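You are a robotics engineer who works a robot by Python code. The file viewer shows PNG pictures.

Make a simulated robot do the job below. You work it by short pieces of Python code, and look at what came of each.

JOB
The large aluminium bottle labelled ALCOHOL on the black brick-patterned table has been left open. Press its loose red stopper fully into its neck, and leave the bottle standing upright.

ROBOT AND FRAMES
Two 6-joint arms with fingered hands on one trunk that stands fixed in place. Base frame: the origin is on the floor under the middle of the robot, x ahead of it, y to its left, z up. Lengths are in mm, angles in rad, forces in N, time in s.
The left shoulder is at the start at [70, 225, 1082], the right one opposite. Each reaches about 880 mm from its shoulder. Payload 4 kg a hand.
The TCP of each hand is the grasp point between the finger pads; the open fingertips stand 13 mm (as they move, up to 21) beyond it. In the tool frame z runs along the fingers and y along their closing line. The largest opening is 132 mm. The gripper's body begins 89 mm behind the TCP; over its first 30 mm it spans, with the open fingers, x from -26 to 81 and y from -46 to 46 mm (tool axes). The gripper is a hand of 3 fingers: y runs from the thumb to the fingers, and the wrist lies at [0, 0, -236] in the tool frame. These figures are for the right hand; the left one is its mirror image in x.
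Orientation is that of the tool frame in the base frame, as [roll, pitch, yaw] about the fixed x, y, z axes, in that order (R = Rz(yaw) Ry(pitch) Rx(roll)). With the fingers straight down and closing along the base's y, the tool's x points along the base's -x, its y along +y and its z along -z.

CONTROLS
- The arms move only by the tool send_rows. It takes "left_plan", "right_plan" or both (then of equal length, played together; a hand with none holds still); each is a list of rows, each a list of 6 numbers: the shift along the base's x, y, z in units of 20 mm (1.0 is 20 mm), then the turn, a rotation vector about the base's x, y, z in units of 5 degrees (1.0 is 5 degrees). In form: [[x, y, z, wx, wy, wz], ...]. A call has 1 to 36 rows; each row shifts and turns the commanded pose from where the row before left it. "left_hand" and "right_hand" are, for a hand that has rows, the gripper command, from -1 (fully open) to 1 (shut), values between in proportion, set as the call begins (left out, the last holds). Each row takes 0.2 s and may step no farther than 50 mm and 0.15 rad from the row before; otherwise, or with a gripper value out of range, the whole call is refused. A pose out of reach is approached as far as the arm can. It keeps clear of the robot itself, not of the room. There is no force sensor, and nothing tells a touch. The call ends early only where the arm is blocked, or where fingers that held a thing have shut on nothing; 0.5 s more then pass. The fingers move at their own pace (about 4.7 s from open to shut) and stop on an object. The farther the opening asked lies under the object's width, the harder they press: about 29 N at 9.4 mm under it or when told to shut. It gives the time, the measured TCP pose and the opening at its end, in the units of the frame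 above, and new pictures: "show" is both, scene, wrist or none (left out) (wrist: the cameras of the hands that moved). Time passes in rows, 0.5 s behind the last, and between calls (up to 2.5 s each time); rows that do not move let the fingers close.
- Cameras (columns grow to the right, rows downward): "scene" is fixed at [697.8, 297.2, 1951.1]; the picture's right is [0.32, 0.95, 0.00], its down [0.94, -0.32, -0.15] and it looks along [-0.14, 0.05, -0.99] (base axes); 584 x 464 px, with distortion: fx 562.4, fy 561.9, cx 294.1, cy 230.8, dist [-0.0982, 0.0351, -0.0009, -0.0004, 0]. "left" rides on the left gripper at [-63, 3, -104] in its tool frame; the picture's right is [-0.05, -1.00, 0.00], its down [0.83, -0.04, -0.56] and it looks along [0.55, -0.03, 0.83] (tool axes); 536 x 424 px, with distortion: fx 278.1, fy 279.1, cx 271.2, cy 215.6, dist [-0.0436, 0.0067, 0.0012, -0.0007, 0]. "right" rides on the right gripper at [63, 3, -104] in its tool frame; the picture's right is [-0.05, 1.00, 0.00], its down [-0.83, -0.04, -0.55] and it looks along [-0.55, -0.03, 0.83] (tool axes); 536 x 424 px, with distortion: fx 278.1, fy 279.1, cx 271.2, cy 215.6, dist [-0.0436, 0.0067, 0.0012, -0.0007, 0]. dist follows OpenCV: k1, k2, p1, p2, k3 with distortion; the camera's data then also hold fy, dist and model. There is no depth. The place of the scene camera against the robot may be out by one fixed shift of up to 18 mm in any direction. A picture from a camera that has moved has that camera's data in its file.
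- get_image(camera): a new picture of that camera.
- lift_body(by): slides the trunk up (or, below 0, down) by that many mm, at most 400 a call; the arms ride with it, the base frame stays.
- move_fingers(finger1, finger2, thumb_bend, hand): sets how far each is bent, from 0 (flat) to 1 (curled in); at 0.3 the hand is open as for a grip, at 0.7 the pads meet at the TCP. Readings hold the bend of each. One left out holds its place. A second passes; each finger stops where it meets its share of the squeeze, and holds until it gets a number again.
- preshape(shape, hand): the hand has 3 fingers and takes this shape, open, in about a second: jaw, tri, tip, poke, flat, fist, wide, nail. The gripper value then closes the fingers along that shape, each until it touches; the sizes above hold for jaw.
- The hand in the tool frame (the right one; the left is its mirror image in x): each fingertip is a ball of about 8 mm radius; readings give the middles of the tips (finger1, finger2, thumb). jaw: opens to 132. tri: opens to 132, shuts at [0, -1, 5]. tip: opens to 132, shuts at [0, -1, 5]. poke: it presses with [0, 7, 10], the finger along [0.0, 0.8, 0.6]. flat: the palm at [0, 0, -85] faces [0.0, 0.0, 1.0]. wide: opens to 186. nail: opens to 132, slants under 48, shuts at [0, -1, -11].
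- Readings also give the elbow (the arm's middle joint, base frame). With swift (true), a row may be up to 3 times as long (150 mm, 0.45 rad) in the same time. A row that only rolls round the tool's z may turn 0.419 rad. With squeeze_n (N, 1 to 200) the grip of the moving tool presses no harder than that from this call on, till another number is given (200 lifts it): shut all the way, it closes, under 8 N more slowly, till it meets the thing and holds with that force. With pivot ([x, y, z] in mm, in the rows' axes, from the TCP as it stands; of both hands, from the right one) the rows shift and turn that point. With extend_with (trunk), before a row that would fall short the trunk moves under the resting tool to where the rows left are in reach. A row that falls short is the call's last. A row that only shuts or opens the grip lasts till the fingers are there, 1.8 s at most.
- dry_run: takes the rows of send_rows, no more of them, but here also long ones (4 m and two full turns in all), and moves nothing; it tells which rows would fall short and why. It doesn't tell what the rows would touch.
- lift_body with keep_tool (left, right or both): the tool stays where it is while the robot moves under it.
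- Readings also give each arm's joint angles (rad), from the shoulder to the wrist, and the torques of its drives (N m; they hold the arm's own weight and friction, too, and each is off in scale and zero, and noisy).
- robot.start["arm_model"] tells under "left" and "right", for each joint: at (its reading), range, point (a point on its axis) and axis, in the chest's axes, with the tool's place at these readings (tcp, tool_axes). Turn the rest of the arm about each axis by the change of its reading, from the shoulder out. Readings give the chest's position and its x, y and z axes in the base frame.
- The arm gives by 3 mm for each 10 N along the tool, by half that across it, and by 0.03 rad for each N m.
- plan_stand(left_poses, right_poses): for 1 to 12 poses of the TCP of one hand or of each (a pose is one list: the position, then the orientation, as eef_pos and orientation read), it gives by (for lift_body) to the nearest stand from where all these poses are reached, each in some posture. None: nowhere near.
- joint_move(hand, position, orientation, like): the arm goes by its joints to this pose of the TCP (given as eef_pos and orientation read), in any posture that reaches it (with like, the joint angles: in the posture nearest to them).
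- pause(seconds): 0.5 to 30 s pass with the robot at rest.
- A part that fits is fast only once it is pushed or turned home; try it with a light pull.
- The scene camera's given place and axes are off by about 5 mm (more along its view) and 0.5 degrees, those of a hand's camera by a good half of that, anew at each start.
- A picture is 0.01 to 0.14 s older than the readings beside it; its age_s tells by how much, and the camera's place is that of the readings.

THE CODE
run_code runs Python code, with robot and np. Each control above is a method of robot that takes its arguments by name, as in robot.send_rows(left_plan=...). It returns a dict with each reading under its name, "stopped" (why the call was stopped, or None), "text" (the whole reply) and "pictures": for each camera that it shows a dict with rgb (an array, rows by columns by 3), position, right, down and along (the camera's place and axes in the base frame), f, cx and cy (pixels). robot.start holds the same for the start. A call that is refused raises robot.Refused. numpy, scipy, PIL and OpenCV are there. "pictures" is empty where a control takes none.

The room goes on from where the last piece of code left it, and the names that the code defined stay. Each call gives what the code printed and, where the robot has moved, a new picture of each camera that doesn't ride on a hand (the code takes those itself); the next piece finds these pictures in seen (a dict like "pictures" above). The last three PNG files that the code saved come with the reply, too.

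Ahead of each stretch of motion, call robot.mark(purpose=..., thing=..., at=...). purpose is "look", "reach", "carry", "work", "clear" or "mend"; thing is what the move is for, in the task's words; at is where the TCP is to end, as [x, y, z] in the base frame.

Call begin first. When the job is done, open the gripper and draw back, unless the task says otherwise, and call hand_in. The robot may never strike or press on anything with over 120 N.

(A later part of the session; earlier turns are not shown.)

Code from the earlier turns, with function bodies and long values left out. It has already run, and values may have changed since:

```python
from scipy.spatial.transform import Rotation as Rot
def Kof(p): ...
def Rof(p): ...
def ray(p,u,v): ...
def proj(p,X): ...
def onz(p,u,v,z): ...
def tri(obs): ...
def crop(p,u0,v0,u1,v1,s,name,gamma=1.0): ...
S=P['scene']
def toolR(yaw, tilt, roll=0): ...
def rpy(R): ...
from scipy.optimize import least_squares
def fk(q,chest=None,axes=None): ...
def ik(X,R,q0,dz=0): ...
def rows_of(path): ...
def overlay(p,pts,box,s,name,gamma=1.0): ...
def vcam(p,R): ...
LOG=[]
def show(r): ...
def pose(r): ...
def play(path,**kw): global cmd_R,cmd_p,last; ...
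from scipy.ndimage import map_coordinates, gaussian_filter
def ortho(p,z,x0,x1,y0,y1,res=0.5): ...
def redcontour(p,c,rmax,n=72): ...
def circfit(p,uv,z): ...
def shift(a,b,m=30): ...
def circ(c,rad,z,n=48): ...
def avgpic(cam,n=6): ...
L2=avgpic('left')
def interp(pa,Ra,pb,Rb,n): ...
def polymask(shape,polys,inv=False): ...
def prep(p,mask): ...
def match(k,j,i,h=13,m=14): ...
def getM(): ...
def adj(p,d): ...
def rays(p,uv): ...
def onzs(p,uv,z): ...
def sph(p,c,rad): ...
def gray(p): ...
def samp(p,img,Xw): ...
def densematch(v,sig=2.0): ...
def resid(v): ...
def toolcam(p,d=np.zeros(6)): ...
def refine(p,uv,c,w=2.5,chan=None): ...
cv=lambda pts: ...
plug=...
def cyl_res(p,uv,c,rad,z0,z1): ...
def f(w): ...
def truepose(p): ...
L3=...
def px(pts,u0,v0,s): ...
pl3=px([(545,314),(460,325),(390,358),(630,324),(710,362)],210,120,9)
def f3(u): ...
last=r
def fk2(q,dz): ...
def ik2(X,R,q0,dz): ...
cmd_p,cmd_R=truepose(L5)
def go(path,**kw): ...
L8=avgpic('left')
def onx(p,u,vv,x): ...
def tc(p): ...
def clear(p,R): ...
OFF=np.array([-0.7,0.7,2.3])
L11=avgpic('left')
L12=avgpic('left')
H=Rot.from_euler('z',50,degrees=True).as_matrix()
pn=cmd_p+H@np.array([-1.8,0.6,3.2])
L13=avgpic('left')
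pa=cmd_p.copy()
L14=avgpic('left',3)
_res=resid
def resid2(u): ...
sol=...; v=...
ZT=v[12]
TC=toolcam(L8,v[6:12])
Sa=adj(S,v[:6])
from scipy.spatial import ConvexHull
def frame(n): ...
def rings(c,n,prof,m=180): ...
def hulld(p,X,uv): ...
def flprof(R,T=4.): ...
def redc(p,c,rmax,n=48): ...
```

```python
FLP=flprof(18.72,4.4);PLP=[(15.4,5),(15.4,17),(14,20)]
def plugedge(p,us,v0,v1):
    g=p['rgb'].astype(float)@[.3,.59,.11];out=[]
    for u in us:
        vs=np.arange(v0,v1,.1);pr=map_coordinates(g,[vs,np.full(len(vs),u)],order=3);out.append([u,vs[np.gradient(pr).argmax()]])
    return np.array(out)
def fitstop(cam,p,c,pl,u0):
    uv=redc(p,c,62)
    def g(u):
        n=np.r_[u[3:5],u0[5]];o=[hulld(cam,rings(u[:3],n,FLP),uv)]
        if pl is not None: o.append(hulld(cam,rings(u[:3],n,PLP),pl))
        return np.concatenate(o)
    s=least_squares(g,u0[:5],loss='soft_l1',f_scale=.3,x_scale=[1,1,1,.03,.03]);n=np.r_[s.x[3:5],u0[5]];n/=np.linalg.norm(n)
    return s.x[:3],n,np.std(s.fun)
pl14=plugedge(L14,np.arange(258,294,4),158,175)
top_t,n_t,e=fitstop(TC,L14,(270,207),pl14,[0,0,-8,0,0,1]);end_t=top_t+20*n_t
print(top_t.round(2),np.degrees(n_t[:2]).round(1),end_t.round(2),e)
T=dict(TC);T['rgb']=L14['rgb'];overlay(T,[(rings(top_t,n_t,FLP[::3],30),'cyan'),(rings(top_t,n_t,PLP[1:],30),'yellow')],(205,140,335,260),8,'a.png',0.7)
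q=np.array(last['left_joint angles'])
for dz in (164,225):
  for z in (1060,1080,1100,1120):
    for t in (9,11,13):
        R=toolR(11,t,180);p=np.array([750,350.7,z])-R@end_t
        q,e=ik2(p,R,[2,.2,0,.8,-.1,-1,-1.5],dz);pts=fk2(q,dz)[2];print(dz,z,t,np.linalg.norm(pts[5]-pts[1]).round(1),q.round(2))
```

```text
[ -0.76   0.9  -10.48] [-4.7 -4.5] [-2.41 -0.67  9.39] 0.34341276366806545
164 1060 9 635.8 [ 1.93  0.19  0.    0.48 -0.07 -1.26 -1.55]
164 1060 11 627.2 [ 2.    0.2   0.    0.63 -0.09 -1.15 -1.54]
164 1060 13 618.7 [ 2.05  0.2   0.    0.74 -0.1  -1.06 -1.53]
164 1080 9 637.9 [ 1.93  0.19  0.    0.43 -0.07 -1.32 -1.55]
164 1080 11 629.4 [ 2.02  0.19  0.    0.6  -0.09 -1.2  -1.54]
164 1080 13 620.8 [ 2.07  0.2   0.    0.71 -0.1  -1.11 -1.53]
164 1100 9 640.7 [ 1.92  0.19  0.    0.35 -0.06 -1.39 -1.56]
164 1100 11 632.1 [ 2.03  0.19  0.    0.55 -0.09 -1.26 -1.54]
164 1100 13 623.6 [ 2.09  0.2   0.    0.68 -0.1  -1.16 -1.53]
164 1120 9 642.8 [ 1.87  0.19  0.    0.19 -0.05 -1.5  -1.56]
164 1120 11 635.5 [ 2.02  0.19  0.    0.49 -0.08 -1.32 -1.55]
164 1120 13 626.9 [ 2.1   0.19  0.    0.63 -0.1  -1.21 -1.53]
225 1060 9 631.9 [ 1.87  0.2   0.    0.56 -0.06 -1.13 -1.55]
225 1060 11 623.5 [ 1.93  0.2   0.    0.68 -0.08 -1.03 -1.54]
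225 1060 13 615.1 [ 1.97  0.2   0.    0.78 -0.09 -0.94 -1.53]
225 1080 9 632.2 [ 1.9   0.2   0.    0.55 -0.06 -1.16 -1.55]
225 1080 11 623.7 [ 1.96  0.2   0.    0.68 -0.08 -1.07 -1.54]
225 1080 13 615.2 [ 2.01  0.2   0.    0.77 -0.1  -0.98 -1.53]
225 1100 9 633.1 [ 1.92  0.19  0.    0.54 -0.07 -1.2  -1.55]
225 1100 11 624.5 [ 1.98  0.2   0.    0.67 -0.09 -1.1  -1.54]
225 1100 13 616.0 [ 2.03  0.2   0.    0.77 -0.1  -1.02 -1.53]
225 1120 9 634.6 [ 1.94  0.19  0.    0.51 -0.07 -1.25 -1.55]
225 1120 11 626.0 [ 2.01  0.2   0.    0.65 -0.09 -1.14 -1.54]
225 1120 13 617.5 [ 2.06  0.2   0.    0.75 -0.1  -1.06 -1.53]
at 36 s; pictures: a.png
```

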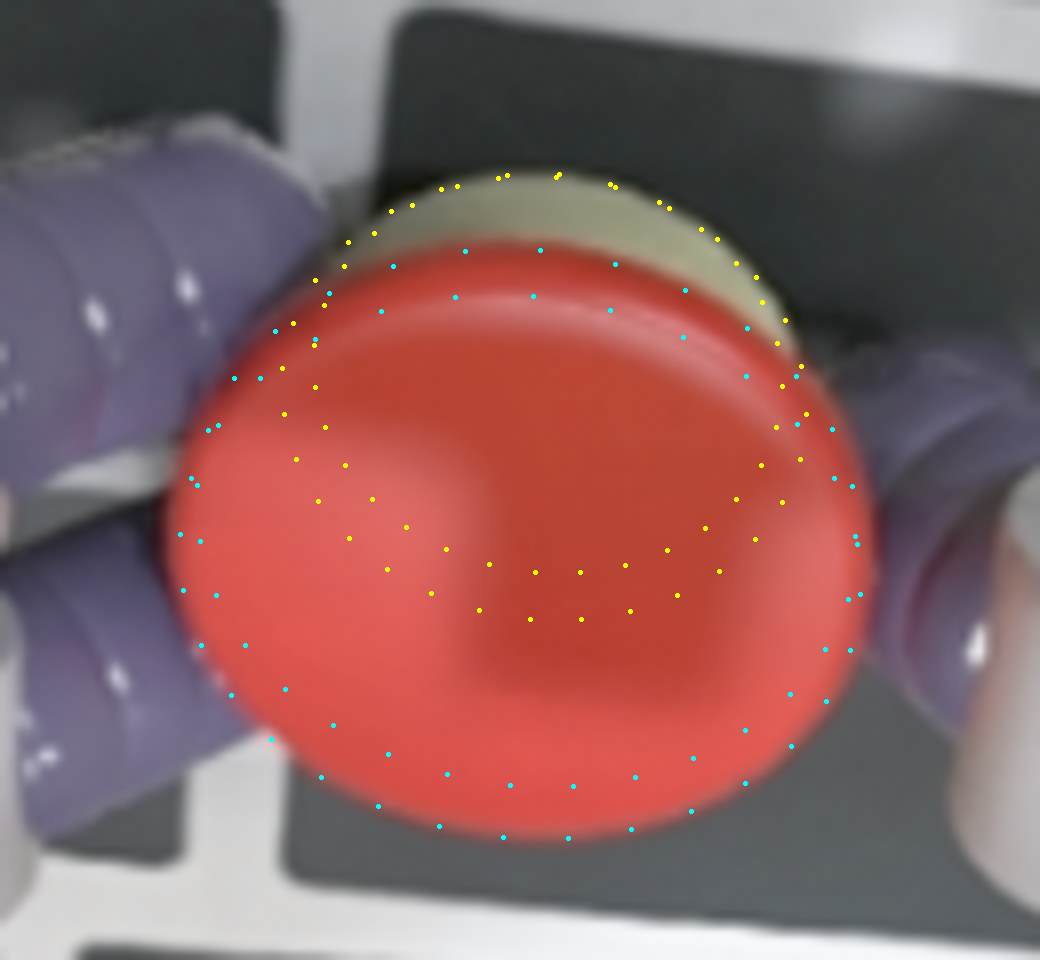

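```python
pa=cmd_p.copy();pb=np.array([635,440,850.])-OFF;n=8;path=[]
for i in range(1,n+1):
    s=i/n;a=s*s*(3-2*s)
    path.append((pa+(pb-pa)*np.array([a,a,s]),toolR(50-22*a,2.5+2.5*a,180)))
r=go(path,left_hand=0.615)
L15=avgpic('left',3);crop(L15,150,110,400,290,4,'a.png',0.7);print(truepose(L15)[0])
def inhand(p):
    pl=plugedge(p,np.arange(258,294,4),153,178)
    top,n,e=fitstop(TC,p,(270,207),pl,[0,0,-8,0,0,1]);print('top',top.round(2),'tilt',np.degrees(n[:2]).round(1),'end',(top+20*n).round(2),round(e,2));return top,n
top_t,n_t=inhand(L15)
crop(L15,0,0,536,424,2,'b.png',0.8)
```

```text
every row is in reach
left fingertips at the last pose, as now bent (base frame): [[635.0, 418.0, 843.0], [656.0, 429.0, 845.0], [626.0, 460.0, 845.0]]
stopped None
time 37.9
left_eef_pos [635.5, 441.2, 848.8]
left_orientation [3.14, -0.09, 0.488]
left_opening 25.4
left_bend [0.63, 0.63, 0.62]
left_fingertips [[-11.3, 20.5, 5.2], [11.7, 20.2, 5.4], [-0.1, -21.2, 3.6]]
left_joint angles [1.854, 0.419, 0.0, 1.049, -0.178, -0.679, -1.361]
left_joint torques [13.4, -3.02, -0.98, -4.46, -0.14, 0.23, 0.11]
chest position [24.3, -0.9, 1246.5]
err [-0.2  1.9  1.1] [-0.01 -0.18 -0.05]
[635.66983529 441.70680311 848.2408687 ]
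top [-0.72  0.5  -9.36] tilt [-3.  -3.8] end [-1.75 -0.81 10.57] 2.33
at 38 s; pictures: scene, a.png, b.png
```

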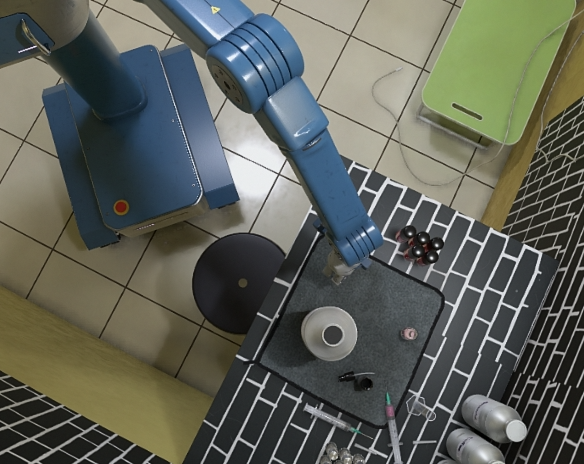

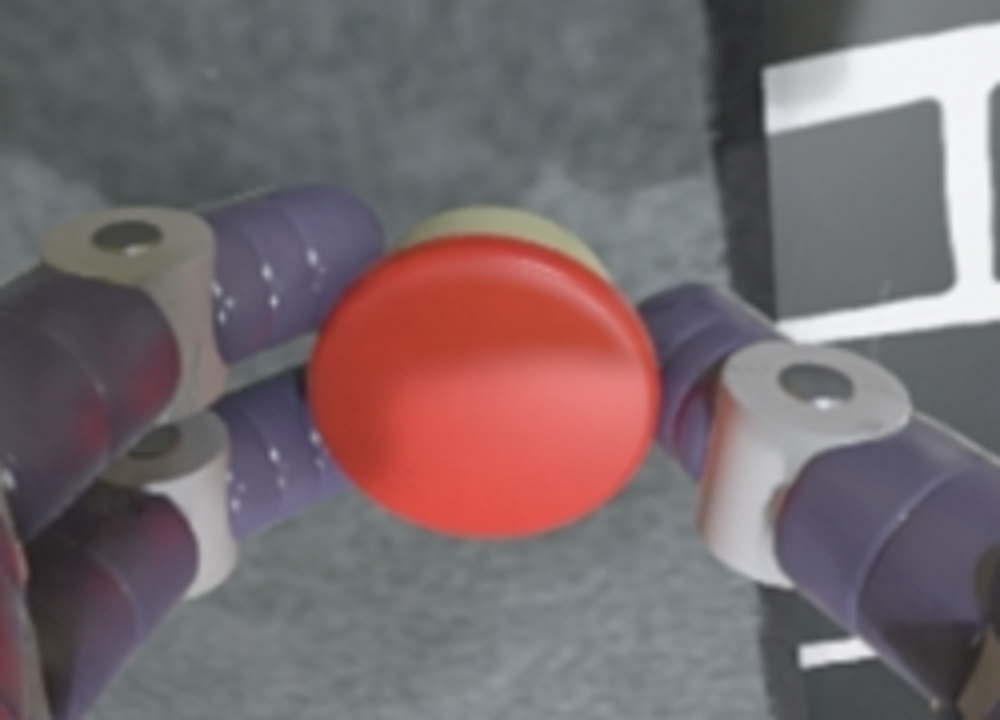

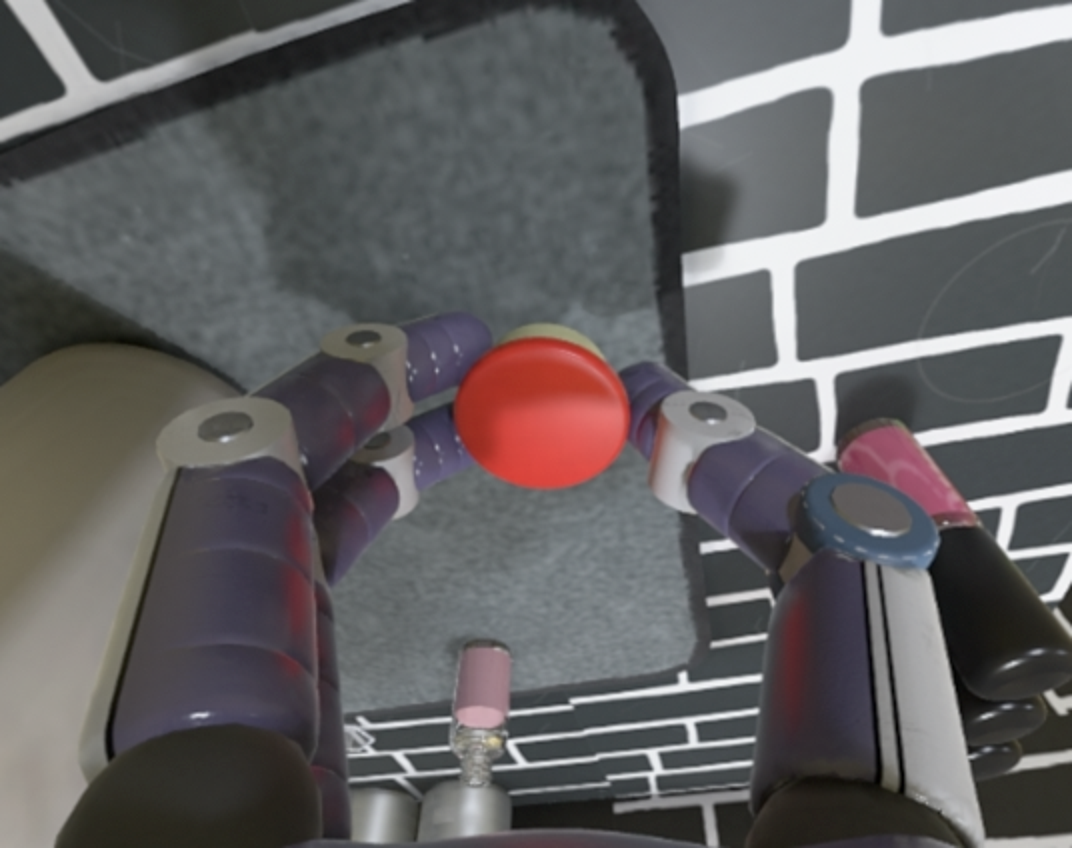

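```python
HP=np.array([[sx*22,y,z] for sx in (-1,1) for y,z in [(0,13),(30,10),(46,-10),(58,-43),(50,-85)]]+[[sx*12,y,z] for sx in (-1,1) for y,z in [(-30,10),(-42,-12),(-64,-44)]]+[[46*np.cos(t),46*np.sin(t),z] for t in np.arange(0,6.28,.5) for z in (-100,-138)],float)
def bclear(p,R,c=(751,351)):
    W=p+HP@R.T;rr=np.linalg.norm(W[:,:2]-c,axis=1);return np.min(np.maximum(rr-np.interp(W[:,2],[1005,1040],[48,21]),W[:,2]-1085))
def carrypath(pa,n=12):
    pb=np.array([674,337,1052.]);out=[]
    for i in range(1,n+1):
        s=i/n;a=s*s*(3-2*s);sx=np.clip((s-.35)/.65,0,1);sx=sx*sx*(3-2*sx)
        out.append((pa+(pb-pa)*np.array([sx,a,1-(1-s)**1.4]),toolR(28-17*a,5+4*a,180)))
    return out
print([round(bclear(*x)) for x in carrypath(np.array([636,441,907.]))])
assert min(bclear(*x) for x in carrypath(np.array([636,441,907.])))>22
r=robot.lift_body(by=58,keep_tool='right');show(r);print(r['right_eef_pos'],r['trunk travel left (down, up)']);last=r;LOG.append(r)
DZ=225-r['trunk travel left (down, up)'][1]
assert r['stopped'] is None and r['left_opening']>22
cmd_p=cmd_p+np.array([0.0188,0,1])*(DZ-164)
r=go([(p-OFF,R) for p,R in carrypath(cmd_p+OFF)])
L16=avgpic('left',4);L16a=adj(L16,v[6:12]);print(truepose(L16)[0])
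top_t,n_t=inhand(L16)
crop(L16,0,0,536,424,2,'b.png',0.9);crop(L16,205,150,345,330,6,'a.png',0.9)
```

```text
[37, 34, 32, 35, 31, 31, 25, 26, 31, 32, 33, 34]
stopped None
time 39.5
left_eef_pos [637.5, 441.2, 905.8]
left_orientation [3.14, -0.09, 0.49]
left_opening 24.6
left_bend [0.62, 0.63, 0.62]
left_fingertips [[-11.3, 20.5, 5.2], [12.4, 19.8, 5.8], [-0.1, -21.2, 3.6]]
left_joint angles [1.855, 0.421, 0.0, 1.058, -0.182, -0.674, -1.358]
left_joint torques [13.39, -3.67, -0.96, -4.43, -0.14, 0.19, 0.09]
chest position [25.3, 0.8, 1303.8]
[549.3, -225.3, 1239.9] [-837.0, 3.0]
every row is in reach
left fingertips at the last pose, as now bent (base frame): [[667.0, 316.0, 1044.0], [690.0, 321.0, 1047.0], [670.0, 360.0, 1047.0]]
stopped None
time 42.3
left_eef_pos [674.7, 338.7, 1053.0]
left_orientation [-3.141, -0.165, 0.194]
left_opening 24.9
left_bend [0.62, 0.63, 0.62]
left_fingertips [[-12.1, 21.4, 6.2], [11.9, 19.5, 4.9], [0.0, -23.5, 4.5]]
left_joint angles [2.199, 0.239, 0.0, 1.265, -0.197, -0.744, -1.45]
left_joint torques [12.99, -3.38, -0.92, -5.31, -0.03, 0.17, 0.0]
chest position [24.9, 0.6, 1303.8]
err [0.  2.4 3.3] [ 0.12 -0.44  0.12]
[ 673.77953529  336.69218207 1052.94265711]
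top [ 0.36  0.7  -6.89] tilt [ 2.7 -2.8] end [ 1.29 -0.26 13.07] 2.92
at 42 s; pictures: scene, b.png, a.png
```

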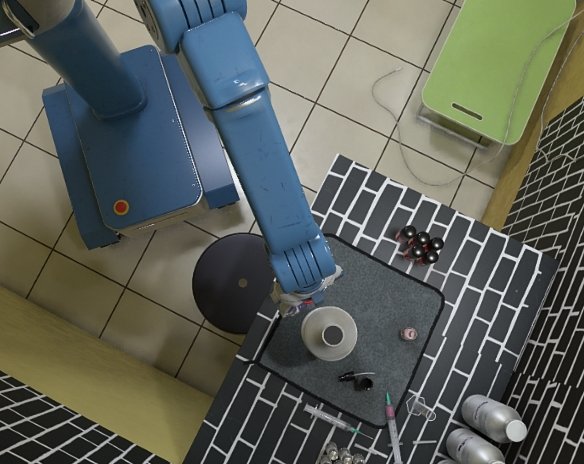

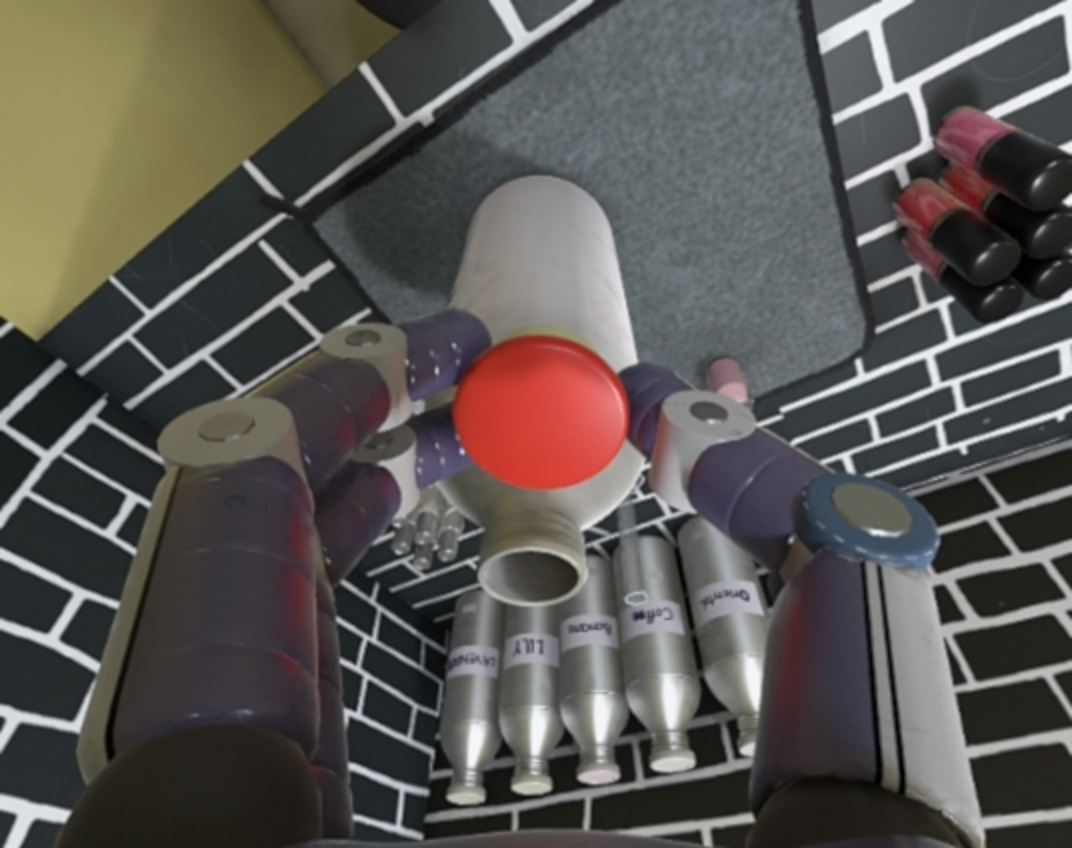

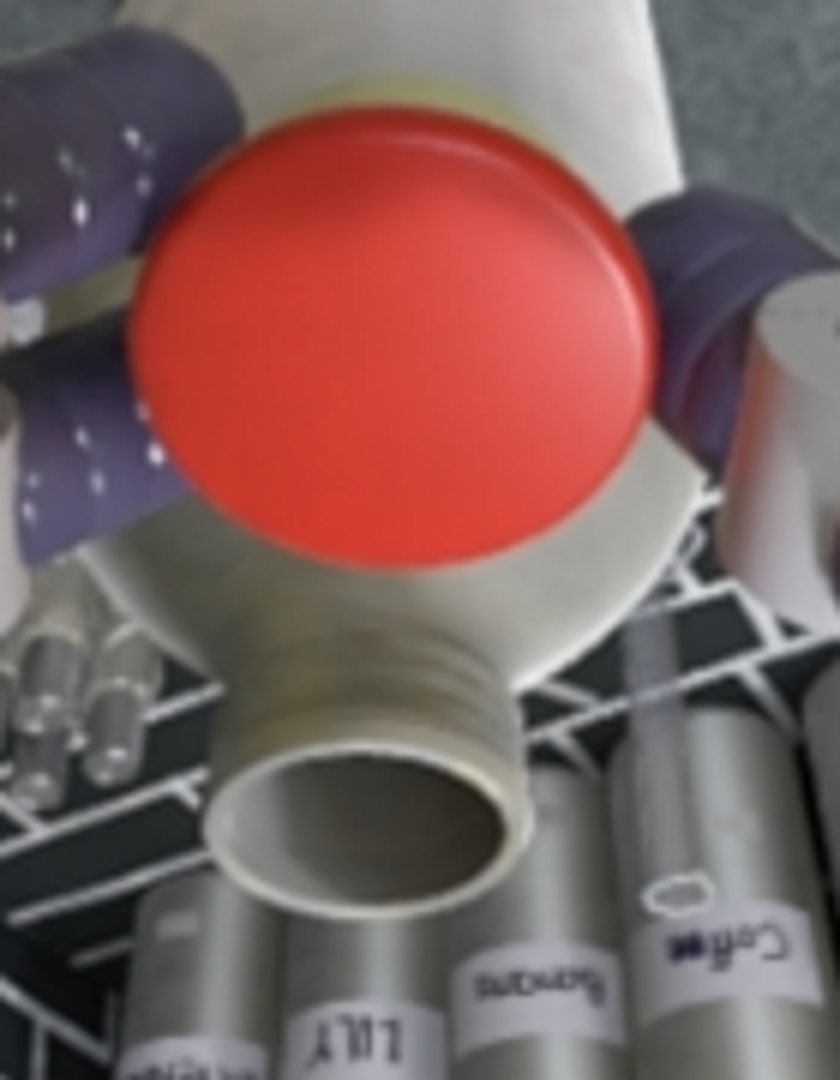

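```python
def plugedge(p,us,v0,v1):
    a=p['rgb'].astype(float);out=[]
    red=(a[...,0]-(a[...,1]+a[...,2])/2)/(a.sum(2)+40)
    for u in us:
        vs=np.arange(v0-5,v1+10,.1);co=[vs,np.full(len(vs),u)]
        j=np.argmax(map_coordinates(red,co,order=1)>.1)
        pr=np.array([map_coordinates(a[...,k],co,order=3) for k in range(3)]);g=np.linalg.norm(np.gradient(pr,axis=1),axis=0)
        lo=max(j-130,0);k=lo+g[lo:j-25].argmax();out.append([u,vs[k]])
    return np.array(out)
def inhand(p,pl=None):
    if pl is None: pl=plugedge(p,np.arange(264,286,3),153,178)
    top,n,e=fitstop(TC,p,(270,207),pl,[0,0,-8,0,0,1]);print('top',top.round(2),'tilt',np.degrees(n[:2]).round(1),'end',(top+20*n).round(2),round(e,2));return top,n
for p in (L14,L15,L16): top_t,n_t=inhand(p)
def ridge(p,c,rad,z,ang=None,wd=3.):
    g=p['rgb'].astype(float)@[.3,.59,.11];out=[]
    for t in (np.linspace(0,2*np.pi,48,endpoint=False) if ang is None else ang):
        rr=np.arange(rad-wd,rad+wd,.05);uv=proj(p,np.c_[c[0]+rr*np.cos(t),c[1]+rr*np.sin(t),np.full(len(rr),z)])
        pr=map_coordinates(g,[uv[:,1],uv[:,0]],order=3);out.append(uv[np.gradient(pr).argmax()])
    return np.array(out)
in16=px([(365,752),(290,764),(235,795),(222,830),(245,868),(300,896),(370,906),(440,895),(490,865),(506,828),(488,792),(435,762)],205,150,6)
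S16=adj(avgpic('scene',8),v[:6])
inS=ridge(S16,(750.2,350.7),15.3,1060)
for z in [1050,1055,1060,1065]: print(z,circfit(L16a,in16,z).round(2),circfit(S16,inS,z).round(2))
print(fk2(last['left_joint angles'],DZ)[0])
```

```text
top [ -0.73   0.89 -10.43] tilt [-4.7 -4.6] end [-2.37 -0.7   9.43] 0.34
top [-0.71  0.5  -9.34] tilt [-2.9 -3.9] end [-1.73 -0.86 10.59] 0.27
top [-0.83  0.71 -9.15] tilt [-1.  -2.6] end [-1.19 -0.21 10.83] 0.48
1050 [748.05 351.14  30.39   0.13] [751.3  351.08  30.54   0.15]
1055 [740.28 349.44  28.86   0.13] [751.01 350.77  30.37   0.15]
1060 [732.51 347.75  27.32   0.12] [750.72 350.46  30.2    0.15]
1065 [724.74 346.06  25.79   0.11] [750.44 350.16  30.03   0.15]
[ 673.42121635  338.34060027 1052.38759716]
at 42 s; pictures: none, as the robot has not moved
```

```python
MO=np.array([751.3,351.4,1048.2]);end_t=top_t+20*n_t
Rm=toolR(11,11.7,180);OFF=np.array([-0.6,1.6,2.8])
pb=MO+[0,0,20]-Rm@end_t;pa=cmd_p+OFF;n=7;path=[]
for i in range(1,n+1):
    s=i/n;a=s*s*(3-2*s);b=1-(1-min(1,s*1.7))**2
    path.append((pa+(pb-pa)*np.array([a,a,b])-OFF,toolR(11,9+2.7*a,180)))
robot.mark(purpose='carry',thing='red stopper',at=[750,351,1063])
r=go(path)
L17=avgpic('left',5);L17a=adj(L17,v[6:12]);print(truepose(L17)[0],pb,fk2(r['left_joint angles'],DZ)[0])
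top_t,n_t=inhand(L17)
overlay(L17a,[(circ(MO,15.4,MO[2],36),'cyan')],(205,120,335,260),8,'a.png',0.9)
```

```text
every row is in reach
left fingertips at the last pose, as now bent (base frame): [[743.0, 329.0, 1070.0], [766.0, 334.0, 1076.0], [746.0, 374.0, 1074.0]]
stopped None
time 44.5
left_eef_pos [751.5, 351.7, 1079.9]
left_orientation [3.138, -0.204, 0.191]
left_opening 24.9
left_bend [0.62, 0.63, 0.62]
left_fingertips [[-12.1, 21.4, 6.2], [11.9, 19.5, 4.9], [0.0, -23.5, 4.5]]
left_joint angles [1.96, 0.204, 0.0, 0.705, -0.08, -1.026, -1.543]
left_joint torques [14.65, -3.35, -1.01, -5.77, -0.09, 0.35, 0.08]
chest position [25.4, 0.9, 1303.8]
err [0.6 2.3 3.7] [-0.2  -0.03 -0.1 ]
[ 752.16373819  351.24086706 1077.81335536] [ 750.32757289  351.00122817 1079.04223642] [ 751.0393048   351.72508702 1079.60090269]
top [ -1.5    0.62 -10.65] tilt [-1.1 -3.5] end [-1.88 -0.62  9.31] 0.52
at 45 s; pictures: scene, a.png
```

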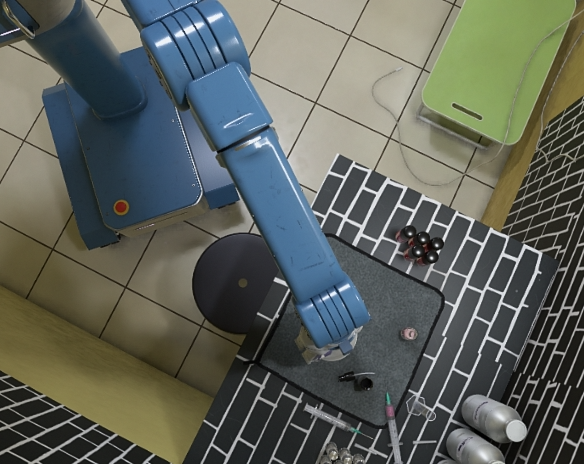

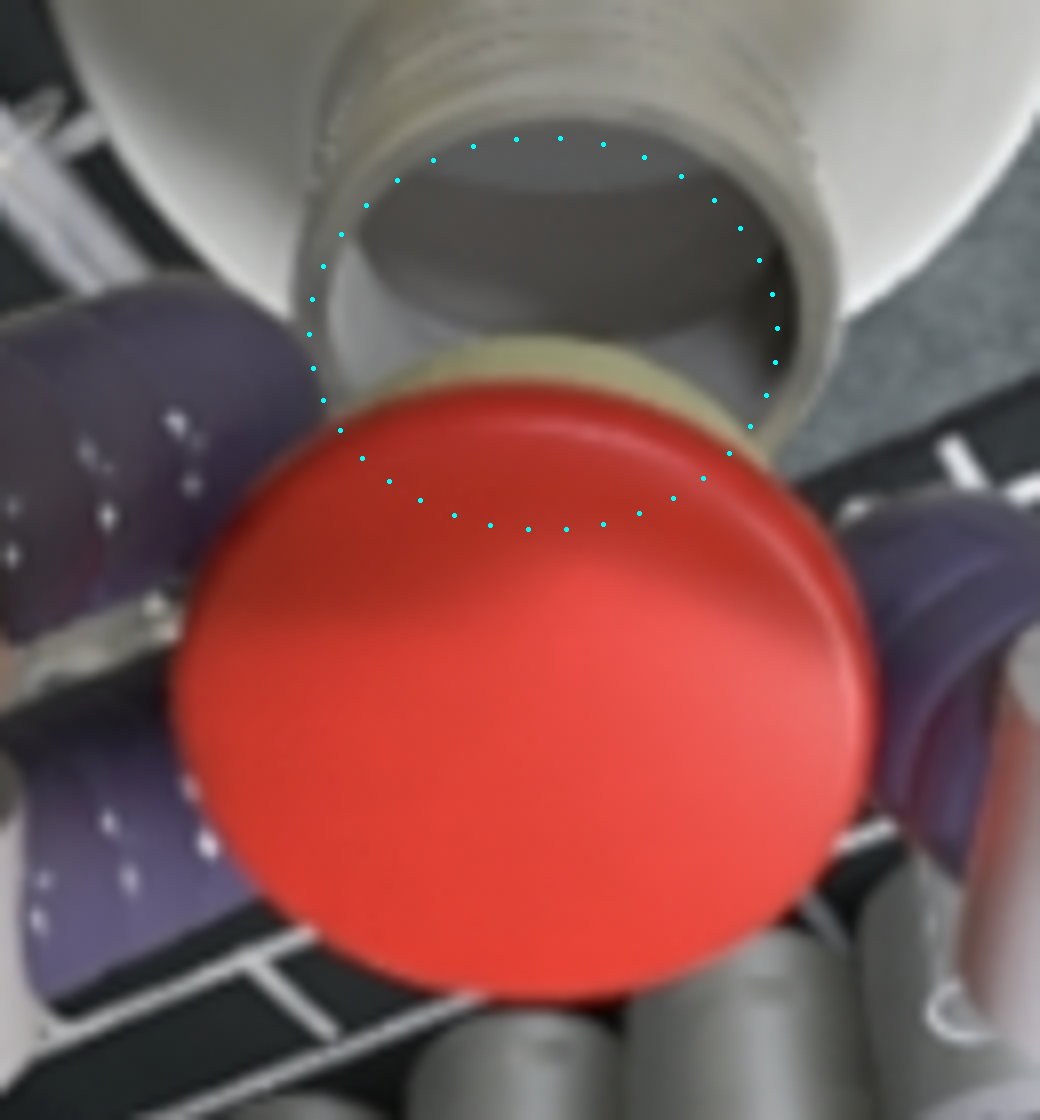

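```python
def bestpose(r,p):
    a=[pose(r),truepose(p),fk2(r['left_joint angles'],DZ)[:2]]
    return np.average([x[0] for x in a],0,[1,.5,1]),Rot.from_matrix([x[1] for x in a]).mean().as_matrix()
def camat(p,X,R):
    c=dict(p);Rc=R@Rof(TC);c.update(position=X+R@TC['position'],right=Rc[:,0],down=Rc[:,1],along=Rc[:,2]);return c
X17,R17=bestpose(last,L17);c17=camat(L17,X17,R17)
X16,R16=bestpose(LOG[-2],L16);c16=camat(L16,X16,R16)
in17=px([(565,118),(490,127),(425,155),(375,198),(342,250),(328,310),(335,370),(640,128),(710,160),(765,212),(795,272),(800,330),(783,385)],205,120,8)
in17=refine(L17,in17,np.array([275,159.]),1.2)
for z in [1046,1047,1048,1049,1050]: print(z,circfit(c16,in16,z).round(2),circfit(c17,in17,z).round(2))
end_t=np.array([-1.6,-0.45,10.]);print(X17,X17+R17@end_t)
tp=X17+np.array(last['left_fingertips'])@R17.T;print(tp)
```

```text
1046 [754.38 353.89  31.63   0.14] [751.45 353.37  31.66   0.07]
1047 [752.82 353.56  31.32   0.13] [750.78 353.21  31.41   0.07]
1048 [751.26 353.22  31.01   0.13] [750.12 353.04  31.16   0.07]
1049 [749.7  352.88  30.7    0.13] [749.46 352.88  30.91   0.07]
1050 [748.14 352.54  30.39   0.13] [748.8  352.71  30.66   0.07]
[ 751.44846956  351.61820822 1079.36303215] [ 751.81152199  352.11944549 1069.24475887]
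[[ 745.11195836  328.5722083  1070.90486962]
 [ 767.56808542  334.86921778 1077.01797268]
 [ 747.87818237  374.85125751 1074.89330397]]
at 45 s; pictures: none, as the robot has not moved
```

```python
MO=np.array([749.6,352.9,1048.8])
pa=cmd_p.copy();d=np.array([-2.9,0.7,-15.])
r=go([(pa+d*np.array([a,a,b]),cmd_R) for a,b in ((.6,.4),(1,.75),(1,1))])
L18=avgpic('left',5);X18,R18=bestpose(r,L18);c18=camat(L18,X18,R18);print(X18,X18+R18@end_t)
top_t,n_t=inhand(L18)
overlay(c18,[(circ(MO,15.5,MO[2],36),'cyan')],(205,120,335,260),8,'a.png',0.8)
```

```text
every row is in reach
left fingertips at the last pose, as now bent (base frame): [[741.0, 329.0, 1055.0], [763.0, 335.0, 1061.0], [743.0, 375.0, 1059.0]]
stopped None
time 46.3
left_eef_pos [747.8, 353.6, 1063.8]
left_orientation [3.139, -0.203, 0.191]
left_opening 24.9
left_bend [0.62, 0.63, 0.62]
left_fingertips [[-12.1, 21.4, 6.2], [11.9, 19.5, 4.9], [0.0, -23.5, 4.5]]
left_joint angles [1.958, 0.209, 0.0, 0.754, -0.084, -0.977, -1.543]
left_joint torques [14.49, -3.04, -0.98, -5.77, -0.05, 0.24, 0.09]
chest position [25.1, 0.7, 1303.8]
err [-0.2  3.5  2.6] [-0.16  0.04 -0.09]
[ 747.03750689  352.83028994 1063.28566835] [ 747.38891668  353.33529482 1053.16717137]
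top [ -1.2    0.65 -10.07] tilt [-0.7 -2.8] end [-1.44 -0.32  9.9 ] 0.58
at 46 s; pictures: scene, a.png
```

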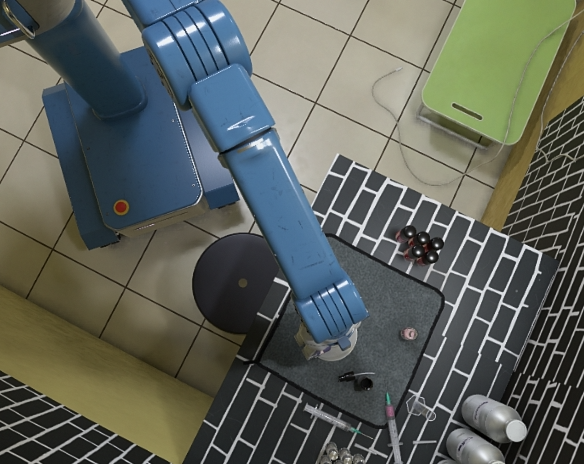

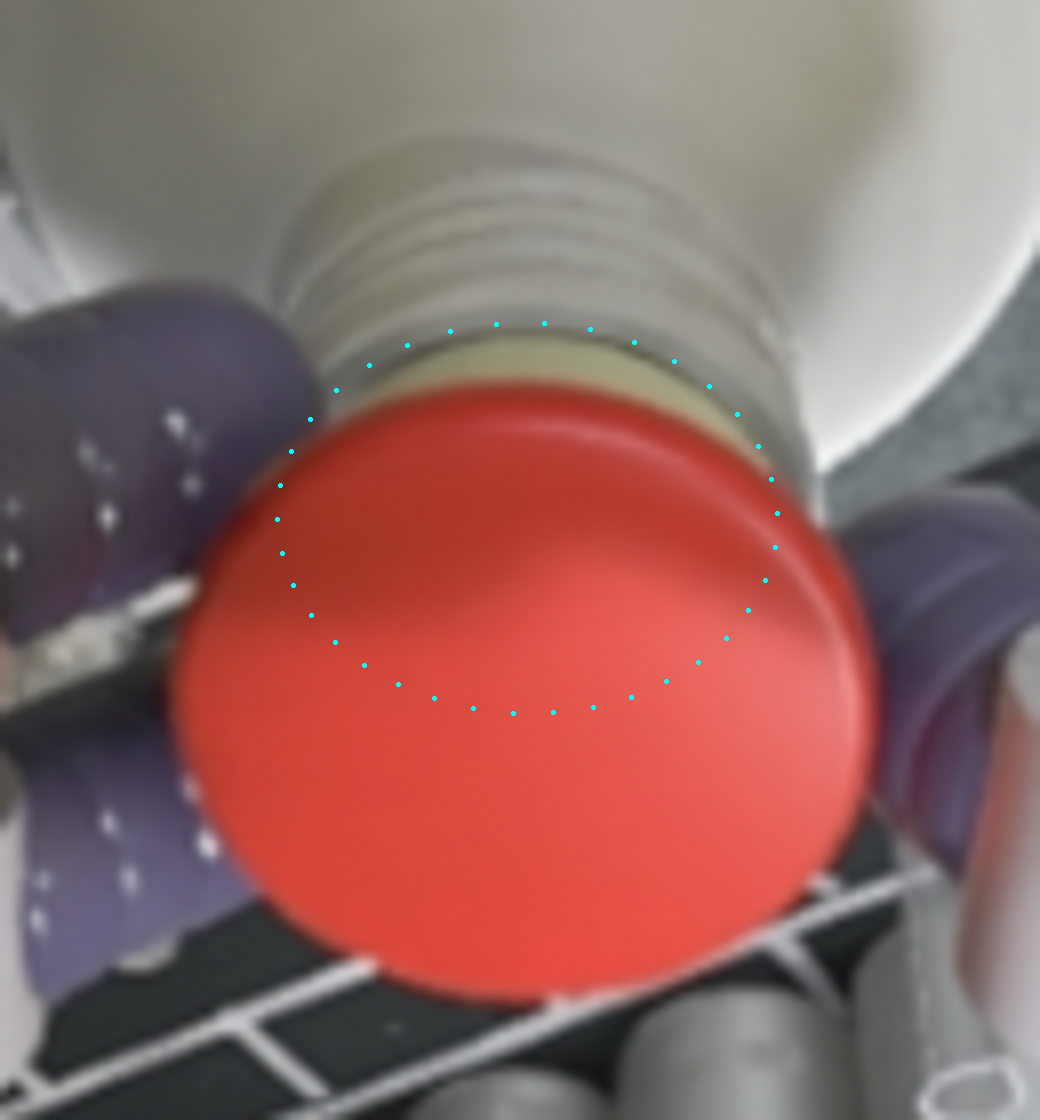

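```python
pa=cmd_p.copy()
r=go([(pa+np.array([1.9,0.1,-0.3]),cmd_R)])
L19=avgpic('left',5);X19,R19=bestpose(r,L19);c19=camat(L19,X19,R19);print(X19,X19+R19@end_t)
overlay(c19,[(circ(MO,15.5,MO[2],36),'cyan')],(205,120,335,260),8,'a.png',0.8)
```

```text
every row is in reach
left fingertips at the last pose, as now bent (base frame): [[742.0, 329.0, 1054.0], [765.0, 335.0, 1060.0], [745.0, 375.0, 1059.0]]
stopped None
time 47.1
left_eef_pos [748.4, 351.7, 1061.8]
left_orientation [3.138, -0.203, 0.191]
left_opening 24.9
left_bend [0.62, 0.63, 0.62]
left_fingertips [[-12.1, 21.4, 6.2], [11.9, 19.5, 4.9], [0.0, -23.5, 4.5]]
left_joint angles [1.953, 0.206, 0.0, 0.744, -0.082, -0.983, -1.541]
left_joint torques [14.82, -2.49, -0.99, -6.02, -0.08, 0.16, 0.0]
chest position [25.3, 0.7, 1303.8]
err [-1.5  1.5  0.9] [-0.21  0.03 -0.1 ]
[ 747.73872075  351.63548769 1062.75634978] [ 748.08986535  352.13784481 1052.63771179]
at 47 s; pictures: scene, a.png
```

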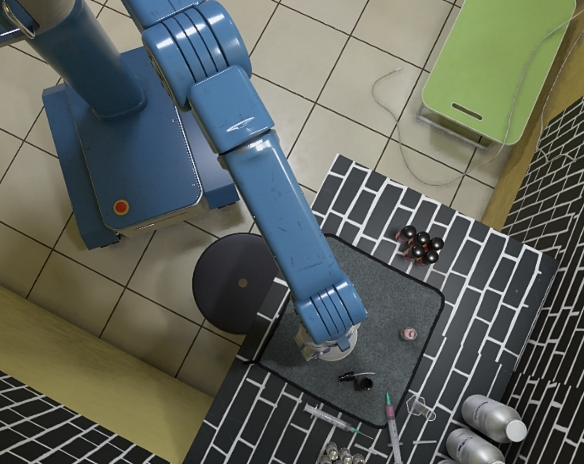

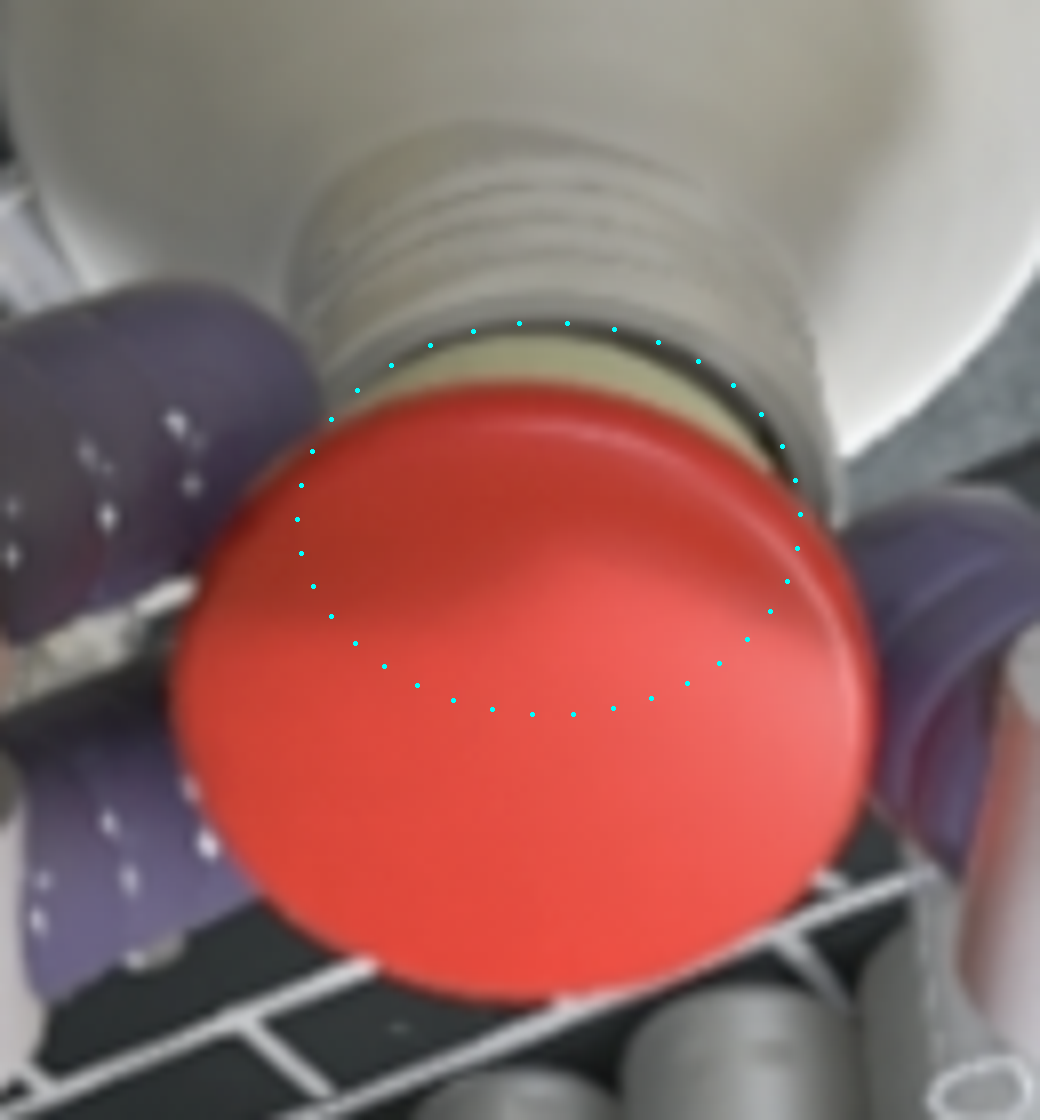

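```python
pa=cmd_p.copy()
r=go([(pa+np.array([0.6,0.6,-0.5]),cmd_R),(pa+np.array([0.6,0.6,-1.5]),cmd_R),(pa+np.array([0.6,0.6,-3]),cmd_R)],left_hand=0.53)
L20=avgpic('left',5);X20,R20=bestpose(r,L20);c20=camat(L20,X20,R20);print(X20)
top_t,n_t=inhand(L20);print(X20+R20@top_t,X20+R20@(top_t+20*n_t))
overlay(c20,[(circ(MO,15.5,MO[2],36),'cyan')],(190,120,350,260),7,'a.png',0.8)
```

```text
every row is in reach
left fingertips at the last pose, as now bent (base frame): [[743.0, 330.0, 1051.0], [766.0, 335.0, 1057.0], [746.0, 375.0, 1056.0]]
stopped None
time 48.6
left_eef_pos [747.9, 352.6, 1059.8]
left_orientation [3.139, -0.203, 0.191]
left_opening 31.3
left_bend [0.6, 0.61, 0.6]
left_fingertips [[-11.9, 24.2, 5.7], [12.3, 23.4, 5.1], [-0.4, -25.0, 3.8]]
left_joint angles [1.944, 0.208, 0.0, 0.74, -0.08, -0.977, -1.545]
left_joint torques [14.92, -2.43, -0.92, -5.67, -0.1, 0.33, 0.08]
chest position [25.3, 0.8, 1303.8]
err [-2.6  1.8  1.9] [-0.16  0.04 -0.09]
[ 747.72384145  352.35538528 1059.20015701]
top [ 0.78  0.76 -9.5 ] tilt [-5.   1.4] end [-0.95  1.23 10.42] 0.49
[ 746.74925147  351.41668553 1068.66585796] [ 749.09213936  351.3378209  1048.80371666]
at 49 s; pictures: scene, a.png
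```

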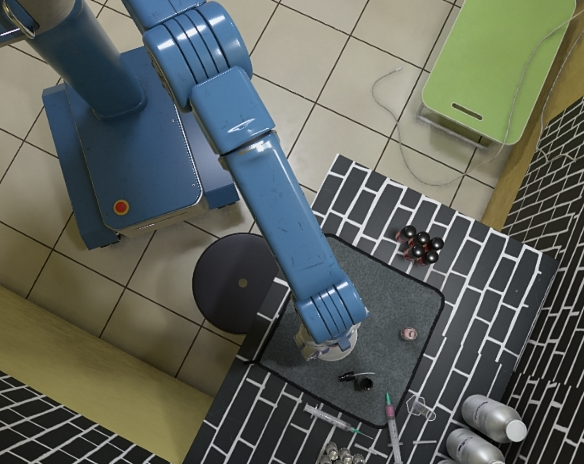

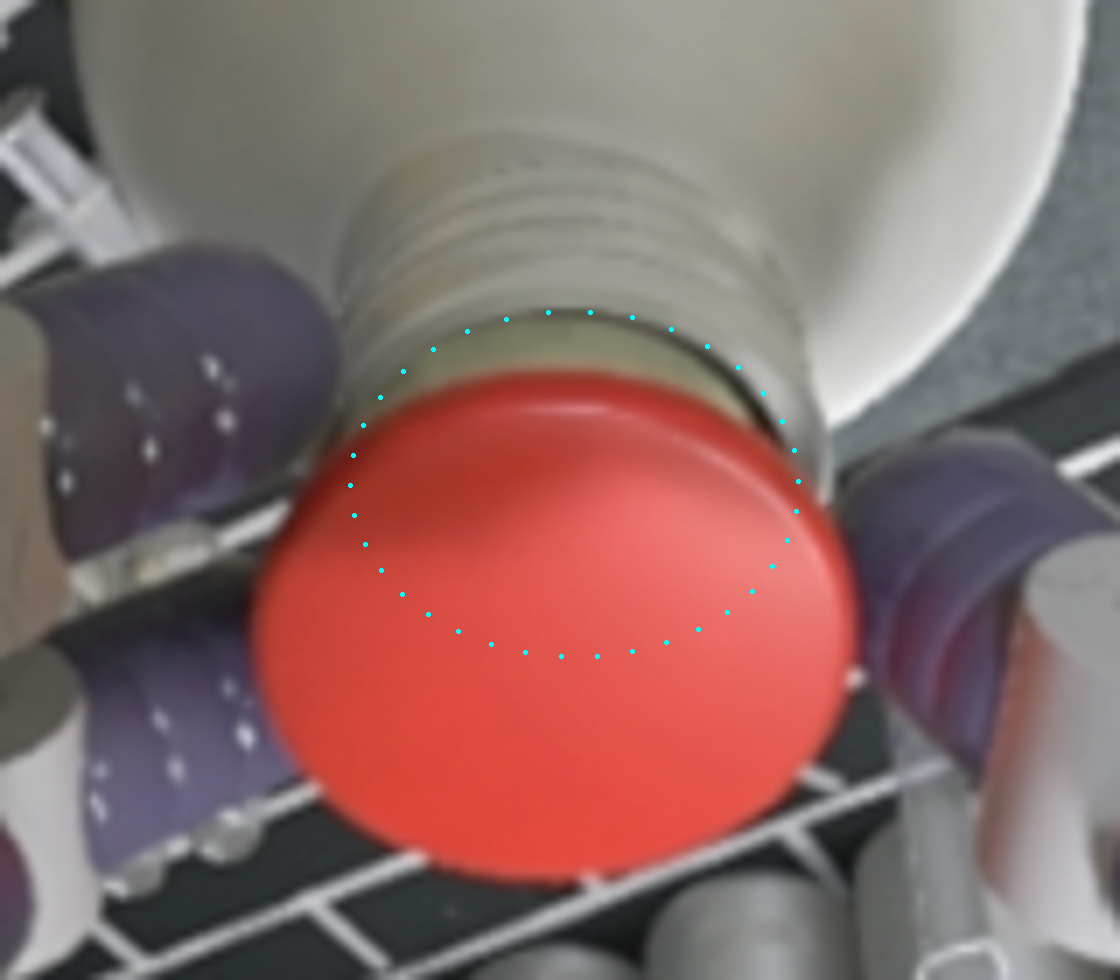

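```python
L21=avgpic('left',8);c21=camat(L21,X20,R20)
top_t,n_t=inhand(L21);print(X20+R20@top_t,X20+R20@(top_t+20*n_t))
t,n,e=fitstop(c21,L21,(269,209),None,[748,352,1068,0,0,-1]);print(t,np.degrees(n[:2]),t+20*n,e)
print(np.abs(L21['rgb'].astype(int)-L20['rgb'])[150:250,220:320].mean())
crop(L21,215,145,330,215,10,'a.png',0.8)
```

```text
top [ 0.77  0.75 -9.52] tilt [-5.   1.4] end [-0.96  1.23 10.4 ] 0.5
[ 746.7351681   351.42025421 1068.67951712] [ 749.08534811  351.33961912 1048.81824446]
[ 746.93255404  351.44780287 1068.51876313] [ 7.64453546 -0.79422975] [ 749.60100031  351.17056439 1048.69951659] 0.511052788481321
6.998
at 49 s; pictures: a.png
```

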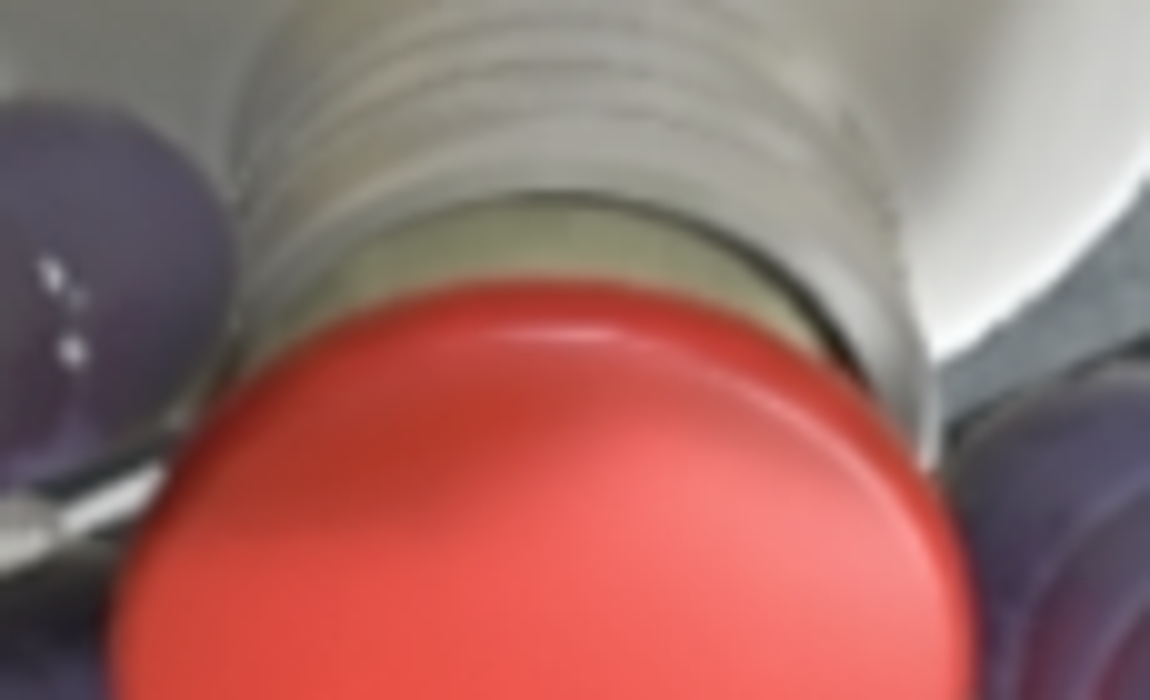

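```python
pa=cmd_p.copy()
r=go([(pa+np.array([0.9,1.6,0.8]),cmd_R),(pa+np.array([0.9,1.6,0.]),cmd_R)])
def look(r,box=(190,120,350,260),s=7,c=(270,208)):
    p=avgpic('left',5);X,R=bestpose(r,p);cam=camat(p,X,R);print('tcp',X.round(1))
    t,n,e=fitstop(cam,p,c,None,[749,352,1065,0,0,-1]);print('top',t.round(1),'tilt',np.degrees(n[:2]).round(1),'end',(t+20*n).round(1),round(e,2))
    overlay(cam,[(circ(MO,15.5,MO[2],36),'cyan')],box,s,'a.png',0.8);return cam
c22=look(r)
```

```text
every row is in reach
left fingertips at the last pose, as now bent (base frame): [[745.0, 329.0, 1051.0], [767.0, 334.0, 1057.0], [746.0, 379.0, 1056.0]]
stopped None
time 49.4
left_eef_pos [748.7, 354.2, 1059.1]
left_orientation [3.138, -0.203, 0.191]
left_opening 31.4
left_bend [0.6, 0.61, 0.6]
left_fingertips [[-11.9, 24.2, 5.7], [12.3, 23.4, 5.1], [-0.4, -25.0, 3.8]]
left_joint angles [1.939, 0.209, 0.0, 0.73, -0.079, -0.981, -1.546]
left_joint torques [14.54, -2.46, -0.96, -5.7, -0.09, 0.36, 0.01]
chest position [25.2, 0.7, 1303.8]
err [-2.7  1.8  1.2] [-0.21  0.03 -0.1 ]
tcp [ 748.7  353.8 1058.9]
top [ 747.6  352.3 1066.1] tilt [19.2  2.2] end [ 754.3  353.  1047.3] 3.08
at 49 s; pictures: scene, a.png
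```

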